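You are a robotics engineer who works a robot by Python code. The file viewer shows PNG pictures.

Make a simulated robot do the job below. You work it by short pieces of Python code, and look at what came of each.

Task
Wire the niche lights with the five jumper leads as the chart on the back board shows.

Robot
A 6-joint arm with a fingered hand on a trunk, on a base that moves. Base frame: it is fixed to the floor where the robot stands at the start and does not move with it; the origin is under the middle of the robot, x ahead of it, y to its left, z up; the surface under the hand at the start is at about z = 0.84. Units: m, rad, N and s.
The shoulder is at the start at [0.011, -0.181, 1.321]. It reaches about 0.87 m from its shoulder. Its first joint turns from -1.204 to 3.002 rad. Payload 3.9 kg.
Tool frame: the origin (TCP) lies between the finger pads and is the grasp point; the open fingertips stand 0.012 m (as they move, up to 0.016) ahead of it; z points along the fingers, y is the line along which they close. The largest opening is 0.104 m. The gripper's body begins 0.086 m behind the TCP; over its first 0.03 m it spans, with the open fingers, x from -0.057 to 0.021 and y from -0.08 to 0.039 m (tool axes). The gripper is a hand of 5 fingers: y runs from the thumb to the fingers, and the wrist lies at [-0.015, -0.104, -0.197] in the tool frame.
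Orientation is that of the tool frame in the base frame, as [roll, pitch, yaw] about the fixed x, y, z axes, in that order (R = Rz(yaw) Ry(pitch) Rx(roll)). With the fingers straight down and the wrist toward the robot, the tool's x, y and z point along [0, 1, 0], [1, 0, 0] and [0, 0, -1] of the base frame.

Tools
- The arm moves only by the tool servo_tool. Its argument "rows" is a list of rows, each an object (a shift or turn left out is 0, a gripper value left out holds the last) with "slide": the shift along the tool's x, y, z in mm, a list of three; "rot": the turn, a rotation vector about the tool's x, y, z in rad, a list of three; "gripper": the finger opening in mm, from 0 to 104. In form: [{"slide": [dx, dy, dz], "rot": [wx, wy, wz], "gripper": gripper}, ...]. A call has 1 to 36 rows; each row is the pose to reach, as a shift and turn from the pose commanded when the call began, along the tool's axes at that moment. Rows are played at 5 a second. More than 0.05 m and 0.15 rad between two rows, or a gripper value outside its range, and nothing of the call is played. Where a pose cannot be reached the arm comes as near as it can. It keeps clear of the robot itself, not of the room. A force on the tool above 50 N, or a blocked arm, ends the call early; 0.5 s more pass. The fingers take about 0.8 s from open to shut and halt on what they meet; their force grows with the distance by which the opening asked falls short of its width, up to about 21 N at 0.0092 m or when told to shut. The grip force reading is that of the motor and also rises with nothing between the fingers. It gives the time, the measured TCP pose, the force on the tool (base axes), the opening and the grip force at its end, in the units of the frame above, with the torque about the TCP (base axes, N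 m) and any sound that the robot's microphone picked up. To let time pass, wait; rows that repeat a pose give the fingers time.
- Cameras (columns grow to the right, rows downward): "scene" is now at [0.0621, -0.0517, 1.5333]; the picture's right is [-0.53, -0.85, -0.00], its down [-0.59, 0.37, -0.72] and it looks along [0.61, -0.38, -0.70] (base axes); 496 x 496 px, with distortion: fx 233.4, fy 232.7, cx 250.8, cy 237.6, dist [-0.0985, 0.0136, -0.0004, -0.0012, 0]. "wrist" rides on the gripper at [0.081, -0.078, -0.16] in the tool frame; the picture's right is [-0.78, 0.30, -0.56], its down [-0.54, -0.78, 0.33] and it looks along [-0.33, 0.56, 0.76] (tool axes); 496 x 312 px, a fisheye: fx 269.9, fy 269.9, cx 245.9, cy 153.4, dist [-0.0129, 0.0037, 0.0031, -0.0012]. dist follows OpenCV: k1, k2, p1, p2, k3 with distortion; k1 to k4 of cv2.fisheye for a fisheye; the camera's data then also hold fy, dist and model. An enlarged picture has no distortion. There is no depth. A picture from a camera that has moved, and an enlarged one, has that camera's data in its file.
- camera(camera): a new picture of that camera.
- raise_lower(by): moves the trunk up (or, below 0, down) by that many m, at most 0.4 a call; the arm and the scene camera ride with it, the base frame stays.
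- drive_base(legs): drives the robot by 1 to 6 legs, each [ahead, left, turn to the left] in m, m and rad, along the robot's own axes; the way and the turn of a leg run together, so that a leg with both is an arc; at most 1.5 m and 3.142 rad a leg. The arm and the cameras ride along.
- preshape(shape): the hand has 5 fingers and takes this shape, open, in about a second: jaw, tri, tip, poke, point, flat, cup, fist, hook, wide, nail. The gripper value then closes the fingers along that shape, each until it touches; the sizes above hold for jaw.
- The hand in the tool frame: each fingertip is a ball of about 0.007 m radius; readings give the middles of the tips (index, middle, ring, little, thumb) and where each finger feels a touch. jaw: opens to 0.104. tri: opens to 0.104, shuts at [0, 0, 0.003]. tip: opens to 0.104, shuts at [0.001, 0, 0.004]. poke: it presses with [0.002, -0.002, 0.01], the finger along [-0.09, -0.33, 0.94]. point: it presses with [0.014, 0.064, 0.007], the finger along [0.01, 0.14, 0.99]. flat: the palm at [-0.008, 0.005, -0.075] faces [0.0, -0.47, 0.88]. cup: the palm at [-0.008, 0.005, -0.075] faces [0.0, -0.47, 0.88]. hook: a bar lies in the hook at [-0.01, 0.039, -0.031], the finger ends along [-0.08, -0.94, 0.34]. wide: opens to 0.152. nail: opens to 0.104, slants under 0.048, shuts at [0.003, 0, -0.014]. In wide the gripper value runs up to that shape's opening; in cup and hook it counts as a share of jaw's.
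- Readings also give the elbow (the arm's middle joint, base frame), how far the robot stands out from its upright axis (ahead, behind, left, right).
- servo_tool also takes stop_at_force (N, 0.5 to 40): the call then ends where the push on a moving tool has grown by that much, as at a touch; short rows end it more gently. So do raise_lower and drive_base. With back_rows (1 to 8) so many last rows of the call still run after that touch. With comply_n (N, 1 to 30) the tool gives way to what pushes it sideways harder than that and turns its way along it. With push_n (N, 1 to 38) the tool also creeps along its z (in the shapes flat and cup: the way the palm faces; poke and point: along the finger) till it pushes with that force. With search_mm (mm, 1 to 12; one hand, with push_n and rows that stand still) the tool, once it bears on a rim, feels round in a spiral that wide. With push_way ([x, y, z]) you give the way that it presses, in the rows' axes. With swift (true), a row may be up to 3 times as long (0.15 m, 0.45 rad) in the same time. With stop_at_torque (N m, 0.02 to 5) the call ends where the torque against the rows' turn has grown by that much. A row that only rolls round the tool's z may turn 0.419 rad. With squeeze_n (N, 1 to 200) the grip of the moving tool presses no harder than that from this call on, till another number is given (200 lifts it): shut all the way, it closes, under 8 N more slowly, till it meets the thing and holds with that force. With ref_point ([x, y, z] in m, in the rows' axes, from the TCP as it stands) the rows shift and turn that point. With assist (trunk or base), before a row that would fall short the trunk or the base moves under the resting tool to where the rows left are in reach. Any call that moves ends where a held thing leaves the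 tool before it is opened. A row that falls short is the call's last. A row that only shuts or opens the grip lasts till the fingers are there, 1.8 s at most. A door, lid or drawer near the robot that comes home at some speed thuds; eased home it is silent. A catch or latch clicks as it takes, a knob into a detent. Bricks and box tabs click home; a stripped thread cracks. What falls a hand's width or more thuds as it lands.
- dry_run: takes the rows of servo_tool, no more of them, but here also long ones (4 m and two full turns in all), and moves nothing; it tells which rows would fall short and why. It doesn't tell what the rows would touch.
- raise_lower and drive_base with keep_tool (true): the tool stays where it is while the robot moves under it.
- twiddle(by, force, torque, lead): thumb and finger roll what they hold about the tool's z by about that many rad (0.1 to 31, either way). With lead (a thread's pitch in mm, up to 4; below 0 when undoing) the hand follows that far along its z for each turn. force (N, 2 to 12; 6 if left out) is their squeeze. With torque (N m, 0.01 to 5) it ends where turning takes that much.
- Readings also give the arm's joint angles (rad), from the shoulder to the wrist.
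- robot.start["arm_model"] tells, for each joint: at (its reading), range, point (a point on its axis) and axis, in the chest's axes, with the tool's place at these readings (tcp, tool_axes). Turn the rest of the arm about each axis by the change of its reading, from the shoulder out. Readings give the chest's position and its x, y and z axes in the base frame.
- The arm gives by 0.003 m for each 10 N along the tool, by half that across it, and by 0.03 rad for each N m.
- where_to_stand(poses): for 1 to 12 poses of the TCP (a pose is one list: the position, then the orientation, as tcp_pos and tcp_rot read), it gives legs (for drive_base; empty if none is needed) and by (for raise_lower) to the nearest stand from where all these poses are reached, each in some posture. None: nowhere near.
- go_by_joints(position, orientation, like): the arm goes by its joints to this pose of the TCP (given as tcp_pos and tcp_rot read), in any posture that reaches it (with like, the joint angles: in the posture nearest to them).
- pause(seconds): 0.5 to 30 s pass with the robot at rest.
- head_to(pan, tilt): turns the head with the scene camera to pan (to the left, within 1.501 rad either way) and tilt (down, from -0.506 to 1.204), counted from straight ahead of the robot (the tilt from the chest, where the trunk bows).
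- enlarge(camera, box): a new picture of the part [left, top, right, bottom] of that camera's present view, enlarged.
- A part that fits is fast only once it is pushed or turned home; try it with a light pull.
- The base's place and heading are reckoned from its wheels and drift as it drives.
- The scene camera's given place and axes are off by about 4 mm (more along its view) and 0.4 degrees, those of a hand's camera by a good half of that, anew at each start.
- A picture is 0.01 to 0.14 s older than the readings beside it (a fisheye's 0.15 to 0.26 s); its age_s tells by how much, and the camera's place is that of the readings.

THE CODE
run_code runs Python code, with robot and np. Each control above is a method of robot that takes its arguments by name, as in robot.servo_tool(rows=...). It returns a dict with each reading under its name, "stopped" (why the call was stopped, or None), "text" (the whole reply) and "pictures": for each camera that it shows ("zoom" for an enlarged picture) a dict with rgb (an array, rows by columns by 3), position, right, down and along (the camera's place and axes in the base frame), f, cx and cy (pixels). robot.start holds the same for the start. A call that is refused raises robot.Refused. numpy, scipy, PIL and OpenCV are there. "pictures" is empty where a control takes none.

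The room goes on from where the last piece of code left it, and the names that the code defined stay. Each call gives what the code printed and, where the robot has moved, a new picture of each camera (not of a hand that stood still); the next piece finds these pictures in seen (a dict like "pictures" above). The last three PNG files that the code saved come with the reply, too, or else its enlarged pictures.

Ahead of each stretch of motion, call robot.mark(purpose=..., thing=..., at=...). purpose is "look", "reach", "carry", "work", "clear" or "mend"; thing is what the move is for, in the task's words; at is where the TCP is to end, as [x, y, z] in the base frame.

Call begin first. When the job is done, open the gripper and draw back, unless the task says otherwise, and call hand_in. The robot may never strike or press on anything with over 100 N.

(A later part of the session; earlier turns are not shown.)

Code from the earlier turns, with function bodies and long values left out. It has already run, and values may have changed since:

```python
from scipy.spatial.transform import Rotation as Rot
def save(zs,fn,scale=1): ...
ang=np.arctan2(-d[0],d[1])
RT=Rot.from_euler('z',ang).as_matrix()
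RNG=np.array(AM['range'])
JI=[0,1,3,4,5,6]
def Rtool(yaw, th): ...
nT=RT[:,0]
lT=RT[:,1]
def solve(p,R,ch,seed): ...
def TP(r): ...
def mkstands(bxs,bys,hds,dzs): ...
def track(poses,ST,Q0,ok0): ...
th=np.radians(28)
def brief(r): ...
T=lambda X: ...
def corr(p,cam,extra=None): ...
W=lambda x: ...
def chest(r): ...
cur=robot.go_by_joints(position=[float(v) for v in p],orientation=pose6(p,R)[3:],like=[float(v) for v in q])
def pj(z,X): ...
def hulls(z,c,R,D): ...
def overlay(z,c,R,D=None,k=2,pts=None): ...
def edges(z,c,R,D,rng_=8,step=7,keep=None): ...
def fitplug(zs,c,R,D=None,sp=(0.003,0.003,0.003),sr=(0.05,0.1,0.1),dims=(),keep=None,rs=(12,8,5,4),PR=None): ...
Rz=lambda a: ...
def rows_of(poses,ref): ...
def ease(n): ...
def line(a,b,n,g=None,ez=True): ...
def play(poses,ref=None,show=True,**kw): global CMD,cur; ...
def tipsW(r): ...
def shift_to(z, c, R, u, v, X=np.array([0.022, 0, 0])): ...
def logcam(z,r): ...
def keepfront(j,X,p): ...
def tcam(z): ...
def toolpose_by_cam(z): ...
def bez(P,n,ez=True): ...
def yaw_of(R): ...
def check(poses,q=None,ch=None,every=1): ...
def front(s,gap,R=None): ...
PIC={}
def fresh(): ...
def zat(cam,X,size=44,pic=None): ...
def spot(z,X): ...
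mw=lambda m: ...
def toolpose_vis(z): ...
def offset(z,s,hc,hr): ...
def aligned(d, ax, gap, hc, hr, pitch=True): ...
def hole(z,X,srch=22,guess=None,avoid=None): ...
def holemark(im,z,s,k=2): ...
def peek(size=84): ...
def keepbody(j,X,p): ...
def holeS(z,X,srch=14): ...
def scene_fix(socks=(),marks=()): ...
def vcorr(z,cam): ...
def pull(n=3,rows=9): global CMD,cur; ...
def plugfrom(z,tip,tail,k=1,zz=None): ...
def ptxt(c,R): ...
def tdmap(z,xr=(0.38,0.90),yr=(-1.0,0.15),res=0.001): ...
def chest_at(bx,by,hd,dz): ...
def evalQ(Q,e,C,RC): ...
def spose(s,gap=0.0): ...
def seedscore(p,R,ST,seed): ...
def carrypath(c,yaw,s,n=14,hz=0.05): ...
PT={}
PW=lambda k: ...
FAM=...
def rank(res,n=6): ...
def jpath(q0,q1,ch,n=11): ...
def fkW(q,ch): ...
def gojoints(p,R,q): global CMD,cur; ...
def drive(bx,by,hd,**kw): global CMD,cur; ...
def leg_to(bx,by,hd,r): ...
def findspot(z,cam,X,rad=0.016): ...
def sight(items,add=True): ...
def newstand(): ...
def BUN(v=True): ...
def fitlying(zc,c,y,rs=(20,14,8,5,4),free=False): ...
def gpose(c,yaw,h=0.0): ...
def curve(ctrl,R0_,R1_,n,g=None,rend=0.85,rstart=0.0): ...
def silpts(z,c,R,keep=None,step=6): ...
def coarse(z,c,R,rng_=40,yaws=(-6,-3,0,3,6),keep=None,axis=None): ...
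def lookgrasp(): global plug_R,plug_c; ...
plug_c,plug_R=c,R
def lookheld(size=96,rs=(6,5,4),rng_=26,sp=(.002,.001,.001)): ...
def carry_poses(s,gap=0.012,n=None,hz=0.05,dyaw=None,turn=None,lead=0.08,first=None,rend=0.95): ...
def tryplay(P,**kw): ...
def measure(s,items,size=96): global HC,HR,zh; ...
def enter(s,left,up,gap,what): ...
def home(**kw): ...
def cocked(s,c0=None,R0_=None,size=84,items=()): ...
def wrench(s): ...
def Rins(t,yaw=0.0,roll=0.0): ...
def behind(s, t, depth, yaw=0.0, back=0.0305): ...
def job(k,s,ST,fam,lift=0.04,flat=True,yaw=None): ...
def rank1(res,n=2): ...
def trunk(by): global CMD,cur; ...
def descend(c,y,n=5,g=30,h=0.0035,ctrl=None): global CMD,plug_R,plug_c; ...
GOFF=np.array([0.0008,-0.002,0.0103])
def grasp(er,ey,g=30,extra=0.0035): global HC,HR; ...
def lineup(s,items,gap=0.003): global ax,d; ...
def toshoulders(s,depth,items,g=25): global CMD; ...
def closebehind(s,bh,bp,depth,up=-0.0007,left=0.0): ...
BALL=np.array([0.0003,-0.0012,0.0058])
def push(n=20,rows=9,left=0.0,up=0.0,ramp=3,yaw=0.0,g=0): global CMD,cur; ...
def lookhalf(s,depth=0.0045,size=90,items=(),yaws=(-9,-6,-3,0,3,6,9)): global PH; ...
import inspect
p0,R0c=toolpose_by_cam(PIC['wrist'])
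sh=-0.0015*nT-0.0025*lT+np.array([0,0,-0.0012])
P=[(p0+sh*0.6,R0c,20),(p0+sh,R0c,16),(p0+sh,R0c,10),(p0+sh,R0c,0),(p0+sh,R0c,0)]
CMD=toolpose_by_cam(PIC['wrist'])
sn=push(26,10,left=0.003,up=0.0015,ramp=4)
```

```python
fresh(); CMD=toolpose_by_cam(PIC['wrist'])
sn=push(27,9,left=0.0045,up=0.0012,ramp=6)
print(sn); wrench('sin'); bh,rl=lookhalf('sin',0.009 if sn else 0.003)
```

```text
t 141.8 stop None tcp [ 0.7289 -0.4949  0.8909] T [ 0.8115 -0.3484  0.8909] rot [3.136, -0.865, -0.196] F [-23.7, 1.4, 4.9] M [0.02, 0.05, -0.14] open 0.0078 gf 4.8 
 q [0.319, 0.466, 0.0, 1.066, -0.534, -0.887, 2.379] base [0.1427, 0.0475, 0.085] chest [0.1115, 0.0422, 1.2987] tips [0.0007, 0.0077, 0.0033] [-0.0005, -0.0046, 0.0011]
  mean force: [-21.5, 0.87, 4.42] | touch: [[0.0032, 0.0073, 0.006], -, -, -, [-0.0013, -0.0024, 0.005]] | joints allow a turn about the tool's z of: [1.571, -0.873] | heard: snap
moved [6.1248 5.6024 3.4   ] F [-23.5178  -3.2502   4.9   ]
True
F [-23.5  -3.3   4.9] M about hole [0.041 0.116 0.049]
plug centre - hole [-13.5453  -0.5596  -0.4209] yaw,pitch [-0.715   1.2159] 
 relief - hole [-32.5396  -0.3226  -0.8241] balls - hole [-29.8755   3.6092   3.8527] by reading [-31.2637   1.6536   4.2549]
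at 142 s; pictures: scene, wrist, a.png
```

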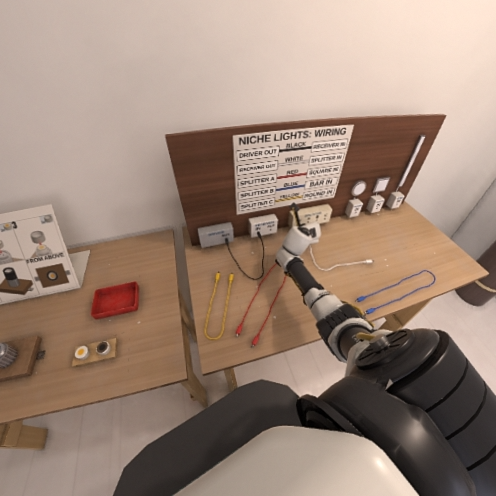

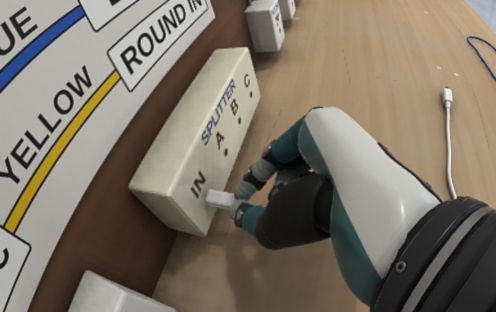

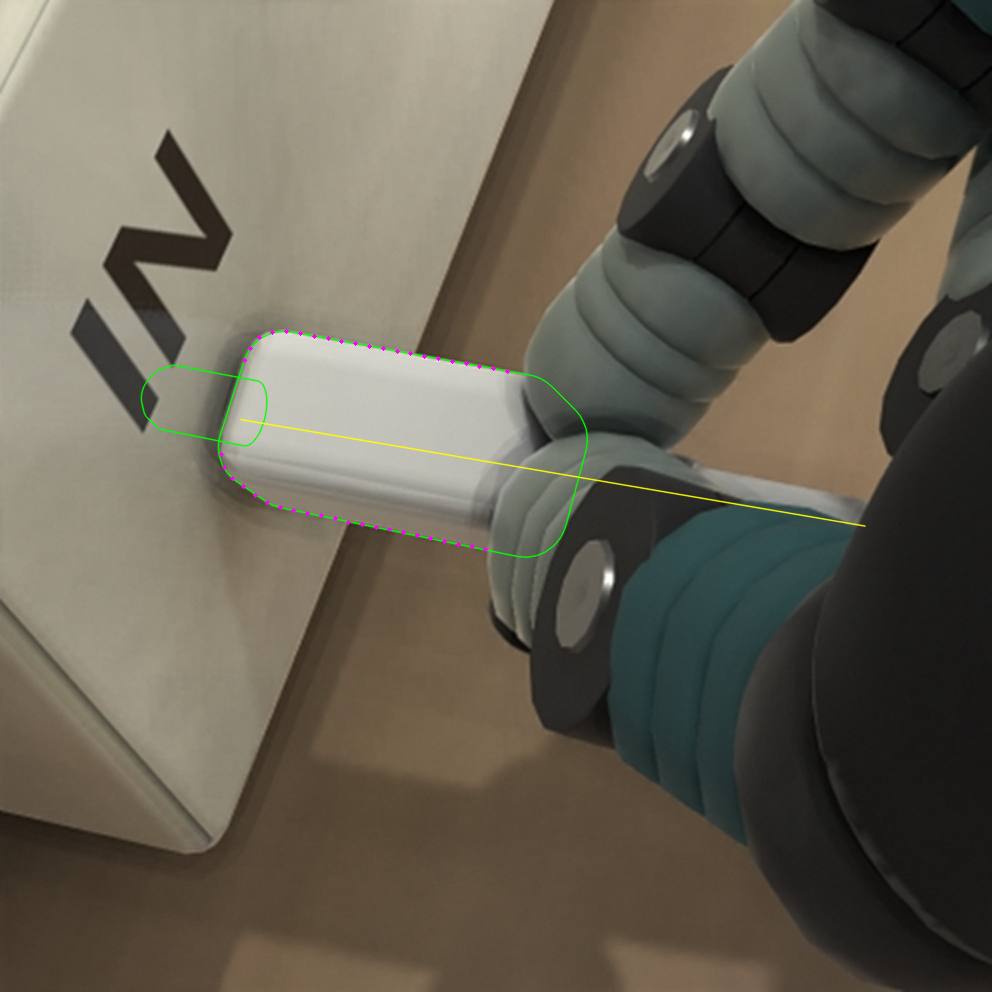

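```python
def pull(n=3,rows=9,left=0.0,up=0.0):
    global cur,CMD
    p0,R0c=CMD; pb=TP(cur)[0]; sl=R0c.T@(left*lT+np.array([0,0,up]))*1000
    cur=robot.servo_tool(rows=[{'slide':[float(v) for v in sl*min(1,(i+1)/3)],'gripper':0} for i in range(rows)],push_n=n,push_way=[float(v) for v in -R0c.T@nT])
    brief(cur); CMD=TP(cur); print('moved',RT.T@(TP(cur)[0]-pb)*1000,'F',RT.T@cur['wrist_force'])
fresh(); CMD=toolpose_by_cam(PIC['wrist'])
robot.mark(purpose='work',thing='light pull on the white plug in SPLITTER IN',at=[float(v) for v in CMD[0]-0.004*nT])
pull(2.5,7,left=-0.005,up=-0.003)
bh,rl=lookhalf('sin',0.009)
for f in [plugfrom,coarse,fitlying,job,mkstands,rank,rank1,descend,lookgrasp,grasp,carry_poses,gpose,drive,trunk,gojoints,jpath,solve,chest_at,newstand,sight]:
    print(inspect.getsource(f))
print(FAM)
```

```text
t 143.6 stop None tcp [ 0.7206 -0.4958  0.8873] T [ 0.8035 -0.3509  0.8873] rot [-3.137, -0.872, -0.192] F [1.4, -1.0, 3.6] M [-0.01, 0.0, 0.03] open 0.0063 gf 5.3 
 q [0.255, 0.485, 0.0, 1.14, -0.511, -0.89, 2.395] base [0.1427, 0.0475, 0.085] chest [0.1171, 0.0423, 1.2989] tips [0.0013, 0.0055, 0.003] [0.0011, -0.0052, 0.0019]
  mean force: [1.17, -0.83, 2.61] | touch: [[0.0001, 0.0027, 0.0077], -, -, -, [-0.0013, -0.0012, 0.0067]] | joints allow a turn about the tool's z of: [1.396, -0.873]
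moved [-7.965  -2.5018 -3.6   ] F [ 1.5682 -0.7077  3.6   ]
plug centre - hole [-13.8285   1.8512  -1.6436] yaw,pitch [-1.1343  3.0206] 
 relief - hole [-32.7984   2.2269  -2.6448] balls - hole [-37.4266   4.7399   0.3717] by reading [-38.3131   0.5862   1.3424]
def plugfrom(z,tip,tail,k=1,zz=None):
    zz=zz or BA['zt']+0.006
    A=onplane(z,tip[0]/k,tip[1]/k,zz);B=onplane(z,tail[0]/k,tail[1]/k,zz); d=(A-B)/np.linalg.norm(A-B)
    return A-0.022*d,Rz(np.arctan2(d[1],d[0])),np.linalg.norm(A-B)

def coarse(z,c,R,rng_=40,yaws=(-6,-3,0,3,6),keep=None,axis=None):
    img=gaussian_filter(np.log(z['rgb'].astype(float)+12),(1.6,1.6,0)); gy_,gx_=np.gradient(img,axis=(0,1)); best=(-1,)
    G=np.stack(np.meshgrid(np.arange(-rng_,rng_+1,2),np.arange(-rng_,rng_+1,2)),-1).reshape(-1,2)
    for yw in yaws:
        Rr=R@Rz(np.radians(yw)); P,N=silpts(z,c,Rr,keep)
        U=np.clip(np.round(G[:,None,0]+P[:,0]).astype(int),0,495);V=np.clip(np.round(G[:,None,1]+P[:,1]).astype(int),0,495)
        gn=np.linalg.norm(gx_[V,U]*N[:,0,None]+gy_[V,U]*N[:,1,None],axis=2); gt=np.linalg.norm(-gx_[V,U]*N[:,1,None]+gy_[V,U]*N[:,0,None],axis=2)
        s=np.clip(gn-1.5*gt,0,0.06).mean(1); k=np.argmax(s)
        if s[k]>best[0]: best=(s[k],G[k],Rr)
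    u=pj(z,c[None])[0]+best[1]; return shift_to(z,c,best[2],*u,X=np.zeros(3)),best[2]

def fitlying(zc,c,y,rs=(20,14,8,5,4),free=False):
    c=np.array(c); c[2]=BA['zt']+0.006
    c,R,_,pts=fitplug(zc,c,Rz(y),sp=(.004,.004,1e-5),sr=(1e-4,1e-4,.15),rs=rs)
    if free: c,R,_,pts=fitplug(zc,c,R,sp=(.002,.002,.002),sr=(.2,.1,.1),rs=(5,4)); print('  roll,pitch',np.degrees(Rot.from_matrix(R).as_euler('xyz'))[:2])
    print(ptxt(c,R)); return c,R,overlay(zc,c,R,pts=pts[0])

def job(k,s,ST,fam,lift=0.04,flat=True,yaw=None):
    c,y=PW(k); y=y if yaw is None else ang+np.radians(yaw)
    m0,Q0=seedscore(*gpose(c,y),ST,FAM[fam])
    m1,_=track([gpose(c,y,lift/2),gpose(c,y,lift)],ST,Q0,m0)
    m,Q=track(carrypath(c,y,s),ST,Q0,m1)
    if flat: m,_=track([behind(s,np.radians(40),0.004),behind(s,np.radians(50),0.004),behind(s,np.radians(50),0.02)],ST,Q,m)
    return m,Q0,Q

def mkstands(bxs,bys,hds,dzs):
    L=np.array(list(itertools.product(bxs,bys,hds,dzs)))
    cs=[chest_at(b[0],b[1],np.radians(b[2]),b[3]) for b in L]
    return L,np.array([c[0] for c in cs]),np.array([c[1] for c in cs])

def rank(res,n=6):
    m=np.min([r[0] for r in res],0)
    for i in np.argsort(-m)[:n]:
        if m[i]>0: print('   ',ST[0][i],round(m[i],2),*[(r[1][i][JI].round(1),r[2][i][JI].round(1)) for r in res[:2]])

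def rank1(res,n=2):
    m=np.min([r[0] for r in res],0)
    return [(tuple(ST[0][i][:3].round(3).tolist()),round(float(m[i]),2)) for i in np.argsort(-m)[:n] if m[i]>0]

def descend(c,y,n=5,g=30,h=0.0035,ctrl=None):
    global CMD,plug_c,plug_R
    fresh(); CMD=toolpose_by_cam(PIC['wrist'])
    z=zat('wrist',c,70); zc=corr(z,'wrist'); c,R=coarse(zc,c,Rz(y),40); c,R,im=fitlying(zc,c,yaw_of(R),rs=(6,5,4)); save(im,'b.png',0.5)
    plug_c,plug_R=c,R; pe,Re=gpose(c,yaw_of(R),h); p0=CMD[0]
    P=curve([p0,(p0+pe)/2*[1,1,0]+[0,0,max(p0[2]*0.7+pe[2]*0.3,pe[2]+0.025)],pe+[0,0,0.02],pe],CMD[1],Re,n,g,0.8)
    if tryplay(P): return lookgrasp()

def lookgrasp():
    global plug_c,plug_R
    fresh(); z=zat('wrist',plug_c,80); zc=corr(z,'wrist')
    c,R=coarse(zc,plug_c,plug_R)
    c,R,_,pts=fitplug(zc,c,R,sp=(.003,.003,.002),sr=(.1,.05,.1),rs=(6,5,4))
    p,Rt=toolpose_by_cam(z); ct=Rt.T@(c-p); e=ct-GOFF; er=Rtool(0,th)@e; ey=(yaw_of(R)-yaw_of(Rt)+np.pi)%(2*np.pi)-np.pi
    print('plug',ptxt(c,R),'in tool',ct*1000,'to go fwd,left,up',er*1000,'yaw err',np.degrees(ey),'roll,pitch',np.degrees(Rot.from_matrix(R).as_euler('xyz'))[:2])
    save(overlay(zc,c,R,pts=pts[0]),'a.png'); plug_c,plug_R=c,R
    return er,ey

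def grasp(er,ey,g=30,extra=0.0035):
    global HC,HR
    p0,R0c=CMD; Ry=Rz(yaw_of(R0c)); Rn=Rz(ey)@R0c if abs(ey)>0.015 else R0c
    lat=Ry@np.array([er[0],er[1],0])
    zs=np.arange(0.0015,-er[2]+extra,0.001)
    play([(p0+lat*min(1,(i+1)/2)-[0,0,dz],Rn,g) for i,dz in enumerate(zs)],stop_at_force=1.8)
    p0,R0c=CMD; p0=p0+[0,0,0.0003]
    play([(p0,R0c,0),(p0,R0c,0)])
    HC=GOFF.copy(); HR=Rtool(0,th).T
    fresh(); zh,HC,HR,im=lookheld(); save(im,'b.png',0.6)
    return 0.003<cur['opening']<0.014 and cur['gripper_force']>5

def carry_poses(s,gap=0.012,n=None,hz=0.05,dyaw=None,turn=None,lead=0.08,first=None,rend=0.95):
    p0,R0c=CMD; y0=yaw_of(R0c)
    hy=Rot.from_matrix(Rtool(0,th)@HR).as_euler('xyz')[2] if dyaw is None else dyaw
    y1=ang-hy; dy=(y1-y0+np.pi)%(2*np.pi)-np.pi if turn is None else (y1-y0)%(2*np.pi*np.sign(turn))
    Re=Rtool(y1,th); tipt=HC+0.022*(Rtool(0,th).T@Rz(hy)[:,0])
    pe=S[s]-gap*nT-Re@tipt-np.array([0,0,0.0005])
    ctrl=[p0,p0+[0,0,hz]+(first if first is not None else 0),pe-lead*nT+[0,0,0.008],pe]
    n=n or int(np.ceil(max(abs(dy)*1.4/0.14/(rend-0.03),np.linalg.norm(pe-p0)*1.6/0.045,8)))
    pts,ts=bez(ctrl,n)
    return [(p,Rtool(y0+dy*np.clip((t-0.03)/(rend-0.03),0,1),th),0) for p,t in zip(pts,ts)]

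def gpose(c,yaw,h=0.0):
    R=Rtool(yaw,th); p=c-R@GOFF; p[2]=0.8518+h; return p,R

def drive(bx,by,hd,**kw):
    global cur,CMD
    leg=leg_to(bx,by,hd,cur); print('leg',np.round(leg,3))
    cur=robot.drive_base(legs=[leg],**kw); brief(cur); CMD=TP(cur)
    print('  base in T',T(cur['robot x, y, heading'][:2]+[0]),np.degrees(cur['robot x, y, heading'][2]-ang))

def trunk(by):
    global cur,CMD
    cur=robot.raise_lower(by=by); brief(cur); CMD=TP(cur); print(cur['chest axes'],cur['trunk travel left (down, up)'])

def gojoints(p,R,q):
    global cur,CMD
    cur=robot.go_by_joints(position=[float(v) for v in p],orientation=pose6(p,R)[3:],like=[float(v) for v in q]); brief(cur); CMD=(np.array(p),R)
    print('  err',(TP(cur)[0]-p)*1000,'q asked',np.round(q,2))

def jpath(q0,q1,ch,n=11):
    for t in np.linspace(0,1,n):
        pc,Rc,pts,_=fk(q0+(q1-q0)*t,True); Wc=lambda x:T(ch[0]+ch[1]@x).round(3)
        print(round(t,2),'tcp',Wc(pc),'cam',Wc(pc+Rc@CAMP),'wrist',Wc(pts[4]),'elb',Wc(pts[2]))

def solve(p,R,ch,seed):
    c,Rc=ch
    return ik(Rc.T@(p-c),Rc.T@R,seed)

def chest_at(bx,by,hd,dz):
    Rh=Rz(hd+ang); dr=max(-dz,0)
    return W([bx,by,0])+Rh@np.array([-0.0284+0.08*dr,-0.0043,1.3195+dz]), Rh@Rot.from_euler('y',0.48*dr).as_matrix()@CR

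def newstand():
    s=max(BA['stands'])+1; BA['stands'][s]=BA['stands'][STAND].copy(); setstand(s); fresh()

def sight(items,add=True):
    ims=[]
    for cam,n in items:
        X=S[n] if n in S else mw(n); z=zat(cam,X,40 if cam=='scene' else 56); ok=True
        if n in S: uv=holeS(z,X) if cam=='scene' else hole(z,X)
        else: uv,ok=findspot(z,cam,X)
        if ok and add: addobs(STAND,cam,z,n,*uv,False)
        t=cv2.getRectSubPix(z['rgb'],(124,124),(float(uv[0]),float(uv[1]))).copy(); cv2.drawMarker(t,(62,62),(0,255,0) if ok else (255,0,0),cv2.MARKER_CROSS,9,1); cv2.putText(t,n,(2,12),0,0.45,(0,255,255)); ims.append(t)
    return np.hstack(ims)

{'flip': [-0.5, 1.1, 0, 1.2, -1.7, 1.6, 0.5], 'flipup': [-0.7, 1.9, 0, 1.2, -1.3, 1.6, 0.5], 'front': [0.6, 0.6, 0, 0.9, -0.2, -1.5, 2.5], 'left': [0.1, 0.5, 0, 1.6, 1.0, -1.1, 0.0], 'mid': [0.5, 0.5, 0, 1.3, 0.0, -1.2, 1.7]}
at 144 s; pictures: scene, wrist, a.png
```

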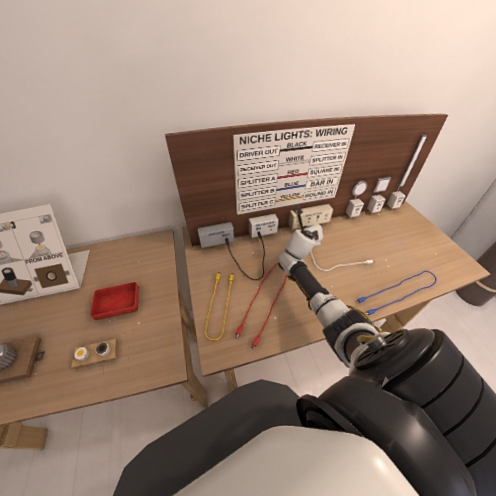

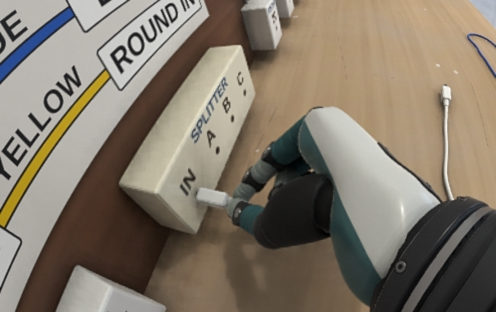

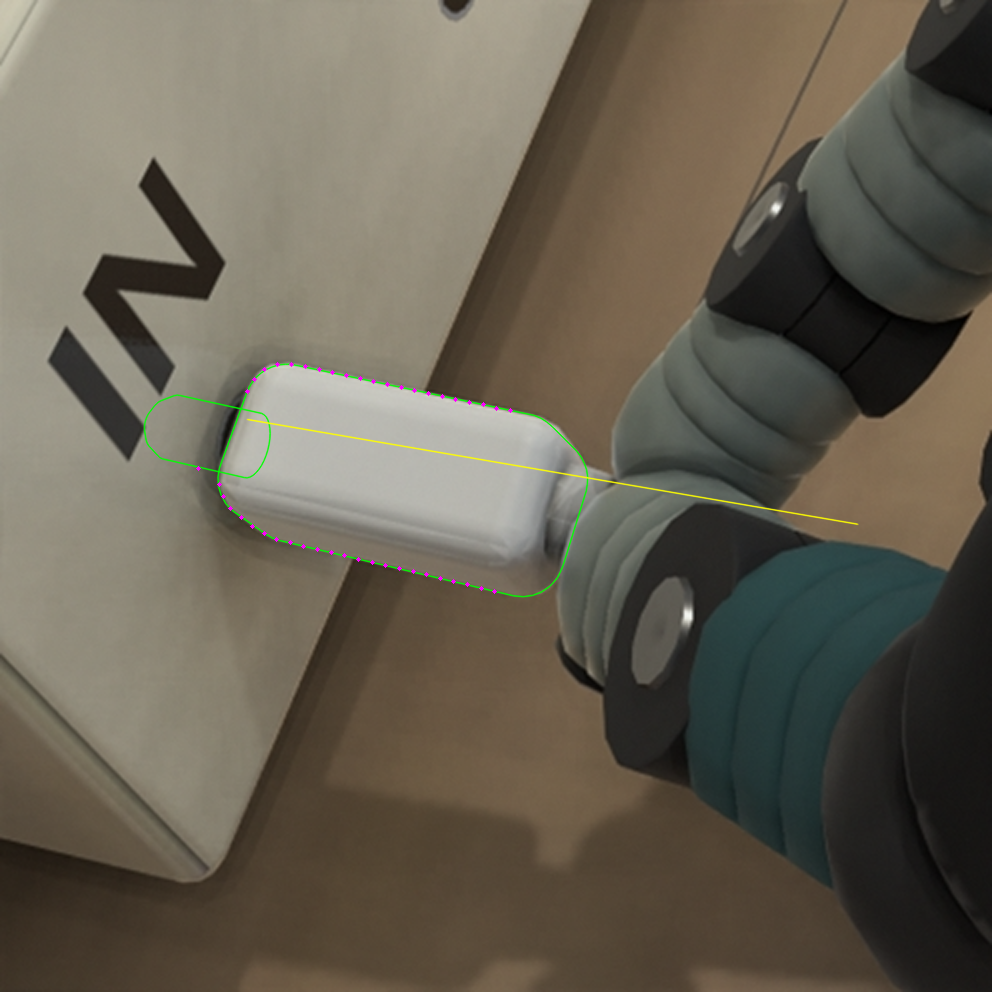

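```python
fresh()
zs=zat('scene',W([0.60,-0.57,0.842]),60)
zw=zat('wrist',W([0.60,-0.57,0.842]),90)
save([zs['rgb'],zw['rgb']],'a.png',1)
zt_=zat('scene',W([0.62,-0.42,0.84]),330)
save(tdmap(vcorr(zt_,'scene')),'b.png')
```

```text
at 144 s; pictures: a.png, b.png
```

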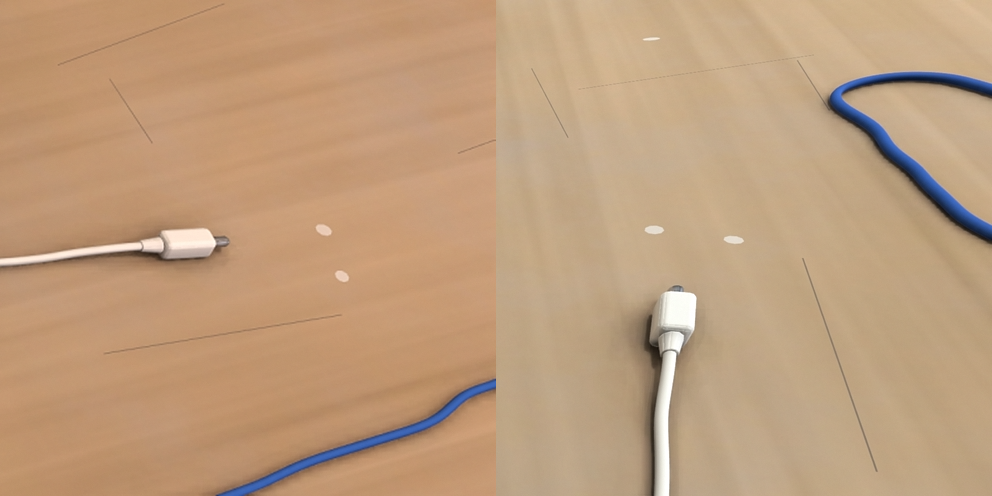

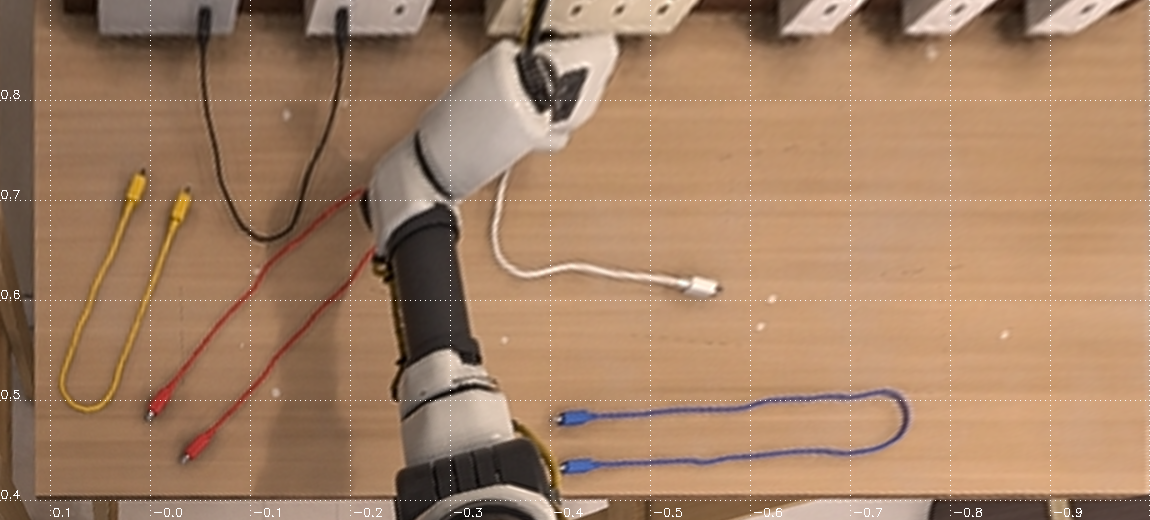

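```python
zc=vcorr(zs,'scene')
c,R,L_=plugfrom(zc,(229,241),(143,247)); print(L_)
c,R,im=fitlying(zc,c,yaw_of(R),rs=(8,6,5,4)); save(im,'a.png',0.6)
PT['w2']=(T(c),yaw_of(R)-ang); print(PT['w2'])
import time; t0=time.time()
ST=mkstands([0.05,0.10,0.145],np.arange(-0.5,0.41,0.05),np.arange(-60,61,10),[0.04,-0.02,-0.08,-0.14,-0.2])
print(len(ST[0]))
for fam in FAM:
    r=job('w2','rout',ST,fam); print(fam,time.time()-t0); rank([r],5)
```

```text
0.04437247258565121
T [ 0.6096 -0.5459  0.8433] yawT -101.4
(array([ 0.6096, -0.5459,  0.8433]), np.float64(-1.7703804476943115))
3705
flip 1.4854321479797363
    [ 0.1 -0.  30.  -0.2] 0.07 (array([-1.1,  1.9,  0.5, -1. ,  1.7, -0.1]), array([-0.8,  2.5,  1.2, -1.5,  1. , -0.5]))
flipup 2.5771076679229736
    [ 0.1 -0.  30.  -0.2] 0.07 (array([-1.1,  1.9,  0.5, -1. ,  1.7, -0.1]), array([-0.8,  2.5,  1.2, -1.5,  1. , -0.5]))
front 3.0924041271209717
left 4.008209943771362
mid 4.5414879322052
at 144 s; pictures: a.png
```

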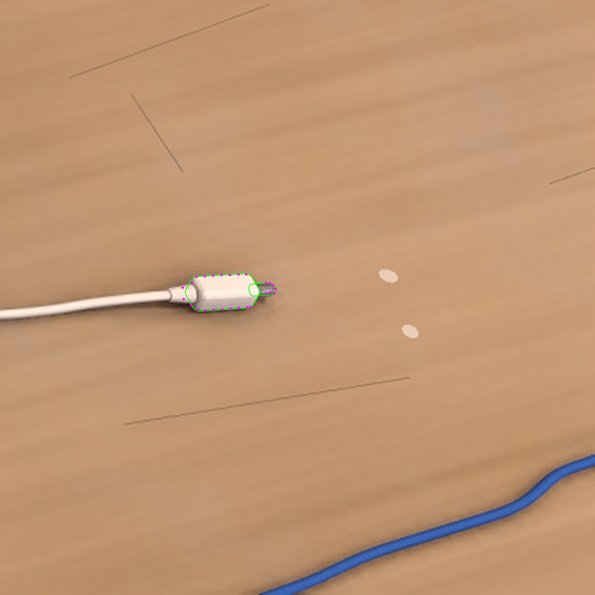

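```python
c,y=PW('w2')
ST=mkstands([0.10,0.145],np.arange(-0.6,0.41,0.05),np.arange(-60,61,10),[0.05,-0.02,-0.08,-0.14,-0.2])
for fam in ['front','flip','flipup']:
  for yw in [-101,-90,-80,-70,-60,-50]:
    yy=ang+np.radians(yw)
    m0,Q0=seedscore(*gpose(c,yy),ST,FAM[fam]); m1,_=track([gpose(c,yy,0.02),gpose(c,yy,0.04)],ST,Q0,m0)
    print(fam,yw,[(ST[0][i].round(2).tolist(),round(m1[i],2),Q0[i][JI].round(1).tolist()) for i in np.argsort(-m1)[:2] if m1[i]>0])
print(RNG)
```

```text
front -101 []
front -90 [([0.14, 0.15, 30.0, -0.2], np.float64(0.01), [0.7, 1.2, 0.3, 0.2, -1.8, 2.7]), ([0.14, 0.1, 10.0, -0.2], np.float64(0.0), [1.1, 0.7, 0.4, -0.4, -1.9, 2.7])]
front -80 [([0.14, 0.1, 20.0, -0.08], np.float64(0.11), [0.5, 0.9, 0.6, 0.1, -1.8, 2.8]), ([0.1, 0.05, 10.0, -0.14], np.float64(0.09), [1.1, 0.6, 0.3, -0.4, -1.8, 2.7])]
front -70 [([0.14, 0.15, 10.0, -0.14], np.float64(0.24), [0.8, 0.8, 0.5, -0.3, -1.6, 2.5]), ([0.14, 0.05, 10.0, -0.02], np.float64(0.23), [0.6, 0.6, 0.6, -0.3, -1.6, 2.7])]
front -60 [([0.14, 0.1, 0.0, -0.08], np.float64(0.34), [0.8, 0.5, 0.6, -0.4, -1.5, 2.5]), ([0.14, 0.05, -10.0, -0.08], np.float64(0.32), [0.9, 0.2, 0.6, -0.6, -1.6, 2.5])]
front -50 [([0.14, 0.1, 10.0, -0.02], np.float64(0.44), [0.4, 0.7, 0.8, -0.2, -1.4, 2.5]), ([0.14, 0.0, -10.0, -0.02], np.float64(0.44), [0.7, 0.1, 0.7, -0.7, -1.5, 2.4])]
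flip -101 [([0.14, -0.55, 60.0, -0.2], np.float64(0.32), [-0.6, 1.9, 1.6, -0.8, 1.6, 1.3]), ([0.14, -0.15, 50.0, 0.05], np.float64(0.32), [-0.4, 1.1, 0.7, -1.9, 1.7, 0.4])]
flip -90 [([0.14, -0.55, 60.0, -0.2], np.float64(0.35), [-0.6, 2.0, 1.6, -0.8, 1.5, 1.1]), ([0.1, -0.25, 60.0, 0.05], np.float64(0.33), [-0.4, 1.1, 0.8, -1.8, 1.7, 0.4])]
flip -80 [([0.14, -0.05, 40.0, 0.05], np.float64(0.38), [-0.2, 1.1, 0.7, -2.3, 1.6, -0.0]), ([0.14, -0.55, 60.0, -0.2], np.float64(0.37), [-0.7, 2.1, 1.7, -0.8, 1.5, 1.0])]
flip -70 [([0.14, -0.55, 60.0, -0.2], np.float64(0.39), [-0.7, 2.1, 1.7, -0.9, 1.5, 0.9]), ([0.14, -0.05, 40.0, 0.05], np.float64(0.38), [-0.4, 1.1, 0.9, -2.3, 1.5, -0.0])]
flip -60 [([0.1, -0.05, 40.0, 0.05], np.float64(0.39), [-0.3, 1.1, 0.9, -2.5, 1.5, -0.2]), ([0.14, -0.1, 40.0, 0.05], np.float64(0.39), [-0.5, 1.1, 1.2, -2.4, 1.6, 0.1])]
flip -50 [([0.1, -0.05, 40.0, 0.05], np.float64(0.39), [-0.4, 1.1, 1.0, -2.4, 1.4, -0.2]), ([0.1, 0.0, 40.0, 0.05], np.float64(0.37), [-0.4, 1.1, 0.8, -2.4, 1.3, -0.3])]
flipup -101 [([0.14, -0.5, 50.0, -0.2], np.float64(0.42), [-0.7, 2.1, 1.6, -0.6, 1.5, 1.1]), ([0.14, -0.6, 60.0, -0.2], np.float64(0.41), [-0.7, 2.1, 1.5, -0.5, 1.4, 1.1])]
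flipup -90 [([0.14, -0.55, 60.0, -0.2], np.float64(0.35), [-0.6, 2.0, 1.6, -0.8, 1.5, 1.1]), ([0.14, -0.5, 50.0, -0.2], np.float64(0.34), [-0.7, 2.2, 1.6, -0.7, 1.5, 1.0])]
flipup -80 [([0.14, -0.05, 40.0, 0.05], np.float64(0.38), [-0.2, 1.1, 0.7, -2.3, 1.6, -0.0]), ([0.14, -0.55, 60.0, -0.2], np.float64(0.37), [-0.7, 2.1, 1.7, -0.8, 1.5, 1.0])]
flipup -70 [([0.14, -0.55, 60.0, -0.2], np.float64(0.39), [-0.7, 2.1, 1.7, -0.9, 1.5, 0.9]), ([0.1, -0.05, 20.0, -0.2], np.float64(0.38), [-0.8, 2.1, 1.2, -1.4, 1.5, -0.0])]
flipup -60 [([0.1, -0.05, 20.0, -0.2], np.float64(0.41), [-0.7, 2.1, 1.3, -1.6, 1.5, -0.0]), ([0.1, -0.1, 20.0, -0.2], np.float64(0.39), [-0.7, 2.2, 1.4, -1.4, 1.4, 0.1])]
flipup -50 [([0.14, 0.05, 10.0, -0.2], np.float64(0.47), [-0.6, 2.1, 1.3, -1.7, 1.3, -0.3]), ([0.1, -0.1, 20.0, -0.2], np.float64(0.44), [-0.6, 2.1, 1.5, -1.6, 1.4, 0.0])]
[[-1.1519  2.9671]
 [-0.4014  2.5656]
 [ 0.      0.    ]
 [ 0.0349  2.5133]
 [-2.8623  2.8623]
 [-2.0071  2.0071]
 [-3.002   3.002 ]]
at 144 s; pictures: none, as the robot has not moved
```

```python
bT=T(cur['robot x, y, heading'][:2]+[0]); hdT=np.degrees(cur['robot x, y, heading'][2]-ang); print(bT,hdT, chest(cur)[0], chest_at(bT[0],bT[1],np.radians(hdT),-0.02)[0])
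ST=mkstands([bT[0]],[bT[1]],[hdT],np.arange(0.02,-0.25,-0.02))
def gpose2(c,yaw,t,h=0.0,roll=0.0):
    R0=Rtool(yaw,th); b=gpose(c,yaw,h)[0]+R0@BALL
    R=Rz(yaw)@Rot.from_euler('x',roll).as_matrix()@Rtool(0,t); return b-R@BALL,R
for t in [15,22,28,35,42]:
  for roll in [-6,0,6]:
    out=[]
    for yw in [-90,-85,-80,-75]:
        yy=ang+np.radians(yw); a=(np.radians(t),)
        m0,Q0=seedscore(*gpose2(c,yy,*a,0,np.radians(roll)),ST,FAM['front']); m1,_=track([gpose2(c,yy,*a,h,np.radians(roll)) for h in (0.015,0.03)],ST,Q0,m0)
        i=np.argmax(m1); out.append((yw,float(ST[0][i][3].round(2)),round(float(m1[i]),2)))
    print(t,roll,out)
for fam in ['front']:
    for dz,m in zip(ST[0][:,3],job('w2','rout',ST,fam,yaw=-80)[0]): print(round(dz,2),round(m,2),end='; ')
```

```text
[0.1308 0.0692 0.    ] 16.119288340565348 [0.1171 0.0423 1.2989] [0.1164 0.0409 1.2995]
15 -6 [(-90, 0.02, -1.0), (-85, 0.02, -1.0), (-80, 0.02, -1.0), (-75, -0.14, 0.02)]
15 0 [(-90, 0.02, -1.0), (-85, 0.02, -1.0), (-80, -0.12, 0.04), (-75, -0.1, 0.07)]
15 6 [(-90, -0.12, 0.03), (-85, -0.1, 0.06), (-80, -0.08, 0.1), (-75, -0.06, 0.16)]
22 -6 [(-90, 0.02, -1.0), (-85, 0.02, -1.0), (-80, -0.14, 0.01), (-75, -0.1, 0.1)]
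22 0 [(-90, 0.02, -1.0), (-85, -0.12, 0.04), (-80, -0.08, 0.09), (-75, -0.06, 0.17)]
22 6 [(-90, -0.1, 0.06), (-85, -0.08, 0.1), (-80, -0.06, 0.15), (-75, -0.04, 0.21)]
28 -6 [(-90, 0.02, -1.0), (-85, -0.14, 0.03), (-80, -0.12, 0.04), (-75, -0.08, 0.15)]
28 0 [(-90, 0.02, -1.0), (-85, -0.1, 0.08), (-80, -0.08, 0.12), (-75, -0.06, 0.17)]
28 6 [(-90, -0.08, 0.06), (-85, -0.08, 0.09), (-80, -0.06, 0.13), (-75, -0.04, 0.17)]
35 -6 [(-90, -0.16, 0.0), (-85, -0.12, 0.08), (-80, -0.1, 0.1), (-75, -0.06, 0.17)]
35 0 [(-90, -0.12, 0.05), (-85, -0.1, 0.08), (-80, -0.08, 0.11), (-75, -0.06, 0.13)]
35 6 [(-90, 0.02, -1.0), (-85, -0.1, 0.01), (-80, -0.1, 0.04), (-75, -0.08, 0.07)]
42 -6 [(-90, 0.02, -1.0), (-85, -0.12, 0.07), (-80, -0.1, 0.09), (-75, -0.08, 0.11)]
42 0 [(-90, 0.02, -1.0), (-85, -0.12, 0.02), (-80, -0.1, 0.04), (-75, -0.1, 0.08)]
42 6 [(-90, 0.02, -1.0), (-85, 0.02, -1.0), (-80, 0.02, -1.0), (-75, 0.02, -1.0)]
0.02 -1.0; 0.0 -1.0; -0.02 -1.0; -0.04 -1.0; -0.06 0.07; -0.08 0.05; -0.1 -1.0; -0.12 -1.0; -0.14 -1.0; -0.16 -1.0; -0.18 -1.0; -0.2 -1.0; -0.22 -1.0; -0.24 -1.0;
at 144 s; pictures: none, as the robot has not moved
```

```python
print(GOFF)
c,y=PW('w2'); yh=ang+np.radians(-72)
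fresh(); CMD=toolpose_by_cam(PIC['wrist']); p0,R0c=CMD
pe,Re=gpose(c,yh,0.105)
P=[(p0,R0c,18),(p0-0.002*nT+[0,0,0.004],R0c,26)]+curve([p0-0.002*nT+[0,0,0.004],p0-0.015*nT+[0,0,0.07],pe+[0,0,0.01]+0.06*lT+0.04*nT,pe],R0c,Re,15,30,0.95)
check(P); print(robot.dry_run(rows=rows_of(P,CMD))['text'])
for p,R,g in P[::2]: print(T(p).round(3),np.degrees(yaw_of(R)-ang).round(0))
```

```text
[ 0.0008 -0.002   0.0103]
margins [0.6, 0.61, 0.61, 0.61, 0.61, 0.6, 0.58, 0.5, 0.39, 0.28, 0.2, 0.13, 0.09, 0.07, 0.06, 0.07, 0.08] end q [ 0.48  0.81  0.    0.92 -0.01 -1.93  2.69] step 0.032 0.126
every row is in reach
fingertips at the last pose, as now bent (base frame): [[0.484, -0.648, 0.957], [0.489, -0.612, 0.998], [0.491, -0.594, 0.998], [0.49, -0.582, 0.998], [0.495, -0.646, 0.956]]
[ 0.802 -0.348  0.886] 0.0
[ 0.799 -0.348  0.896] -3.0
[ 0.789 -0.355  0.913] -12.0
[ 0.765 -0.375  0.933] -24.0
[ 0.725 -0.411  0.949] -37.0
[ 0.679 -0.456  0.958] -50.0
[ 0.641 -0.498  0.96 ] -62.0
[ 0.617 -0.527  0.959] -70.0
[ 0.606 -0.541  0.957] -72.0
at 144 s; pictures: scene, wrist
```

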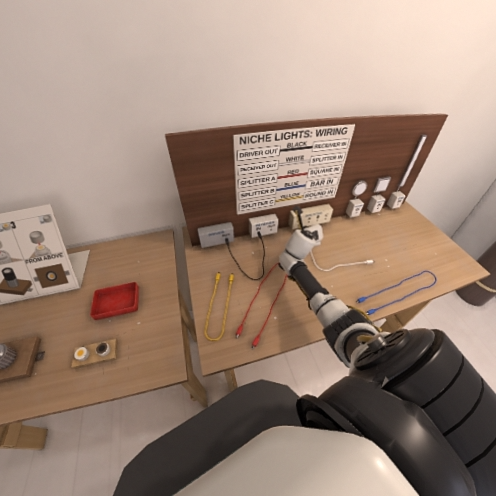

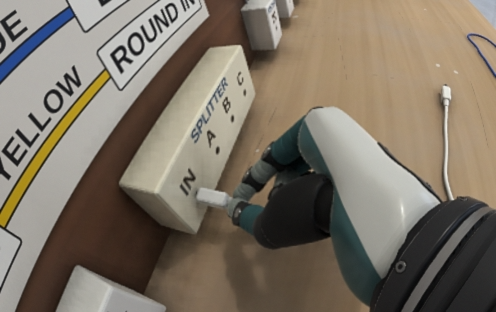

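```python
robot.mark(purpose='clear',thing='white lead plug in SPLITTER IN',at=[float(v) for v in P[4][0]])
pe,Re=gpose(c,yh,0.10)
P=[(p0,R0c,18),(p0-0.002*nT+[0,0,0.004],R0c,26)]+curve([p0-0.002*nT+[0,0,0.004],p0-0.015*nT+[0,0,0.07],pe+[0,0,0.005]+0.06*lT+0.04*nT,pe],R0c,Re,15,30,0.97)
robot.mark(purpose='reach',thing='free plug of the white lead',at=[float(v) for v in gpose(c,yh)[0]])
if tryplay(P):
    trunk(-0.06)
    fresh(); CMD=toolpose_by_cam(PIC['wrist'])
    z=zat('wrist',c,80); zc=corr(z,'wrist'); c2,R2=coarse(zc,c,Rz(y),50); c2,R2,im=fitlying(zc,c2,yaw_of(R2),rs=(6,5,4)); save(im,'a.png',0.7)
    print(T(CMD[0]))
```

```text
margins [0.6, 0.61, 0.61, 0.61, 0.61, 0.6, 0.58, 0.52, 0.4, 0.3, 0.22, 0.16, 0.11, 0.09, 0.08, 0.09, 0.09] end q [ 0.48  0.8   0.    0.91 -0.01 -1.92  2.7 ] step 0.032 0.123
t 148.6 stop None tcp [ 0.4908 -0.6448  0.9531] T [ 0.6072 -0.5419  0.9531] rot [3.141, -0.49, -1.454] F [0.4, -0.8, 0.5] M [-0.03, 0.0, -0.02] open 0.0303 gf 0.0 
 q [0.457, 0.806, 0.0, 0.962, -0.005, -1.953, 2.709] base [0.1428, 0.0475, 0.085] chest [0.1178, 0.0399, 1.2981] tips [0.0005, 0.0228, 0.0039] [0.0001, -0.0228, 0.0035]
  joints allow a turn about the tool's z of: [0.349, -1.571]
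  err mm [ 1.2081 -0.5917  1.3   ] mrad [-1.4054  0.0941 -1.3069]
t 150.0 stop None tcp [ 0.4889 -0.6441  0.8943] T [ 0.6052 -0.5415  0.8943] rot [3.138, -0.49, -1.451] F [-0.4, -0.8, 0.4] M [0.03, 0.01, -0.01] open 0.0303 gf 0.0 
 q [0.433, 0.833, 0.0, 1.021, 0.045, -1.977, 2.728] base [0.1428, 0.0475, 0.085] chest [0.1243, 0.0414, 1.2372] tips [0.0005, 0.0228, 0.0039] [0.0001, -0.0228, 0.0035]
[[0.9956, 0.0855, -0.0372], [-0.0854, 0.9963, 0.0042], [0.0374, -0.001, 0.9993]] [-0.341, 0.116]
T [ 0.6067 -0.5465  0.8433] yawT -101.8
[ 0.6055 -0.5419  0.8917]
at 150 s; pictures: scene, wrist, a.png
```

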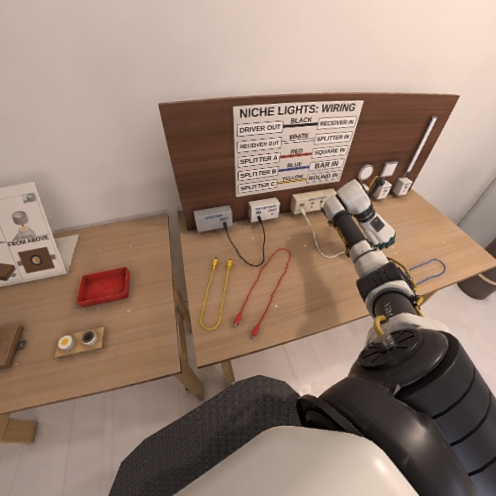

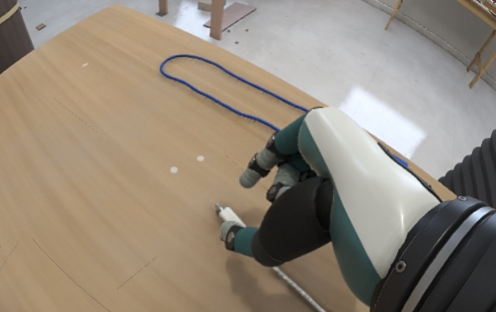

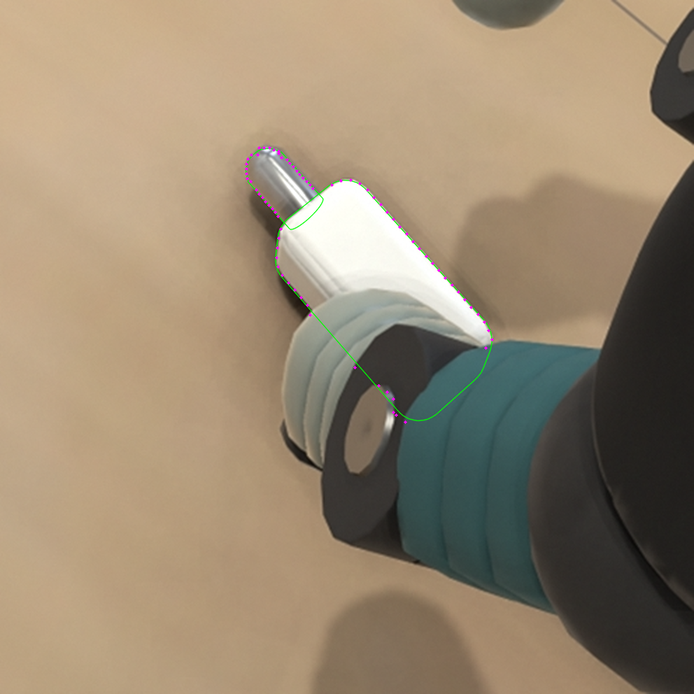

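```python
c,y=c2,yaw_of(R2)
for yw in [-78,-81,-84,-87,-90]:
    for h in [0.03,0.0035,-0.002]:
        p,R=gpose(c,ang+np.radians(yw),h); r=solve(p,R,chest(cur),np.array(cur['joint angles'])); print(yw,h,np.round(r[0],2),r[1:] )
```

```text
-78 0.03 [ 0.56  0.79  0.    0.82 -0.02 -1.93  2.76] (np.float64(5.293887055278168e-06),)
-78 0.0035 [ 0.59  0.75  0.    0.71 -0.05 -1.84  2.78] (np.float64(1.3924473206303362e-06),)
-78 -0.002 [ 0.59  0.75  0.    0.69 -0.06 -1.82  2.78] (np.float64(2.071537320677844e-06),)
-81 0.03 [ 0.63  0.78  0.    0.73 -0.06 -1.92  2.78] (np.float64(1.8164324943779272e-05),)
-81 0.0035 [ 0.66  0.74  0.    0.61 -0.09 -1.82  2.8 ] (np.float64(6.424147190830604e-06),)
-81 -0.002 [ 0.67  0.73  0.    0.57 -0.1  -1.8   2.81] (np.float64(1.0172304299523222e-05),)
-84 0.03 [ 0.7   0.76  0.    0.62 -0.09 -1.9   2.81] (np.float64(5.1909152905754665e-06),)
-84 0.0035 [ 0.76  0.73  0.    0.46 -0.14 -1.78  2.83] (np.float64(7.361119296730464e-06),)
-84 -0.002 [ 0.78  0.72  0.    0.42 -0.15 -1.75  2.83] (np.float64(1.7790683611947483e-05),)
-87 0.03 [ 0.8   0.75  0.    0.48 -0.14 -1.86  2.83] (np.float64(5.287973035073472e-06),)
-87 0.0035 [ 0.97  0.71  0.    0.15 -0.25 -1.65  2.87] (np.float64(0.0005773349555095871),)
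-87 -0.002 [ 0.96  0.71  0.    0.15 -0.25 -1.64  2.88] (np.float64(0.001956152694260668),)
-90 0.03 [ 1.    0.73  0.    0.18 -0.25 -1.74  2.88] (np.float64(1.9115670194265243e-05),)
-90 0.0035 [ 0.89  0.71  0.    0.28 -0.18 -1.74  2.89] (np.float64(0.009618215525277316),)
-90 -0.002 [ 0.86  0.71  0.    0.32 -0.16 -1.75  2.89] (np.float64(0.019047878366489385),)
at 150 s; pictures: none, as the robot has not moved
```

```python
def descend_to(c,y,yh,n=5,g=30,h=0.0035):
    global plug_c,plug_R
    plug_c,plug_R=c,Rz(y); pe,Re=gpose(c,yh,h); p0=CMD[0]
    P=curve([p0,(p0+pe)/2*[1,1,0]+[0,0,max(p0[2]*0.7+pe[2]*0.3,pe[2]+0.02)],pe+[0,0,0.015],pe],CMD[1],Re,n,g,0.9)
    if tryplay(P): return lookgrasp()
er,ey=descend_to(c,y,ang+np.radians(-83))
```

```text
margins [0.07, 0.09, 0.13, 0.18, 0.18] end q [ 0.73  0.73  0.    0.52 -0.12 -1.8   2.82] step 0.01 0.058
t 152.1 stop None tcp [ 0.4883 -0.6427  0.8559] T [ 0.6044 -0.5403  0.8559] rot [3.141, -0.486, -1.642] F [0.7, -0.2, 0.4] M [0.01, 0.02, 0.0] open 0.0303 gf 0.1 
 q [0.682, 0.737, 0.0, 0.595, -0.096, -1.848, 2.826] base [0.1428, 0.0475, 0.085] chest [0.1247, 0.0414, 1.2373] tips [0.0005, 0.0228, 0.0039] [0.0001, -0.0228, 0.0035]
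  joints allow a turn about the tool's z of: [0.175, -2.094]
  err mm [0.3512 0.9194 0.6   ] mrad [2.607  0.8517 2.6804]
plug T [ 0.6083 -0.5455  0.8424] yawT -100.8 in tool [-0.9194 -0.801  13.4445] to go fwd,left,up [-0.0419 -1.199  -3.5837] yaw err -18.003817893605188 roll,pitch [ 2.4454 -2.5498]
at 152 s; pictures: scene, wrist, a.png
```

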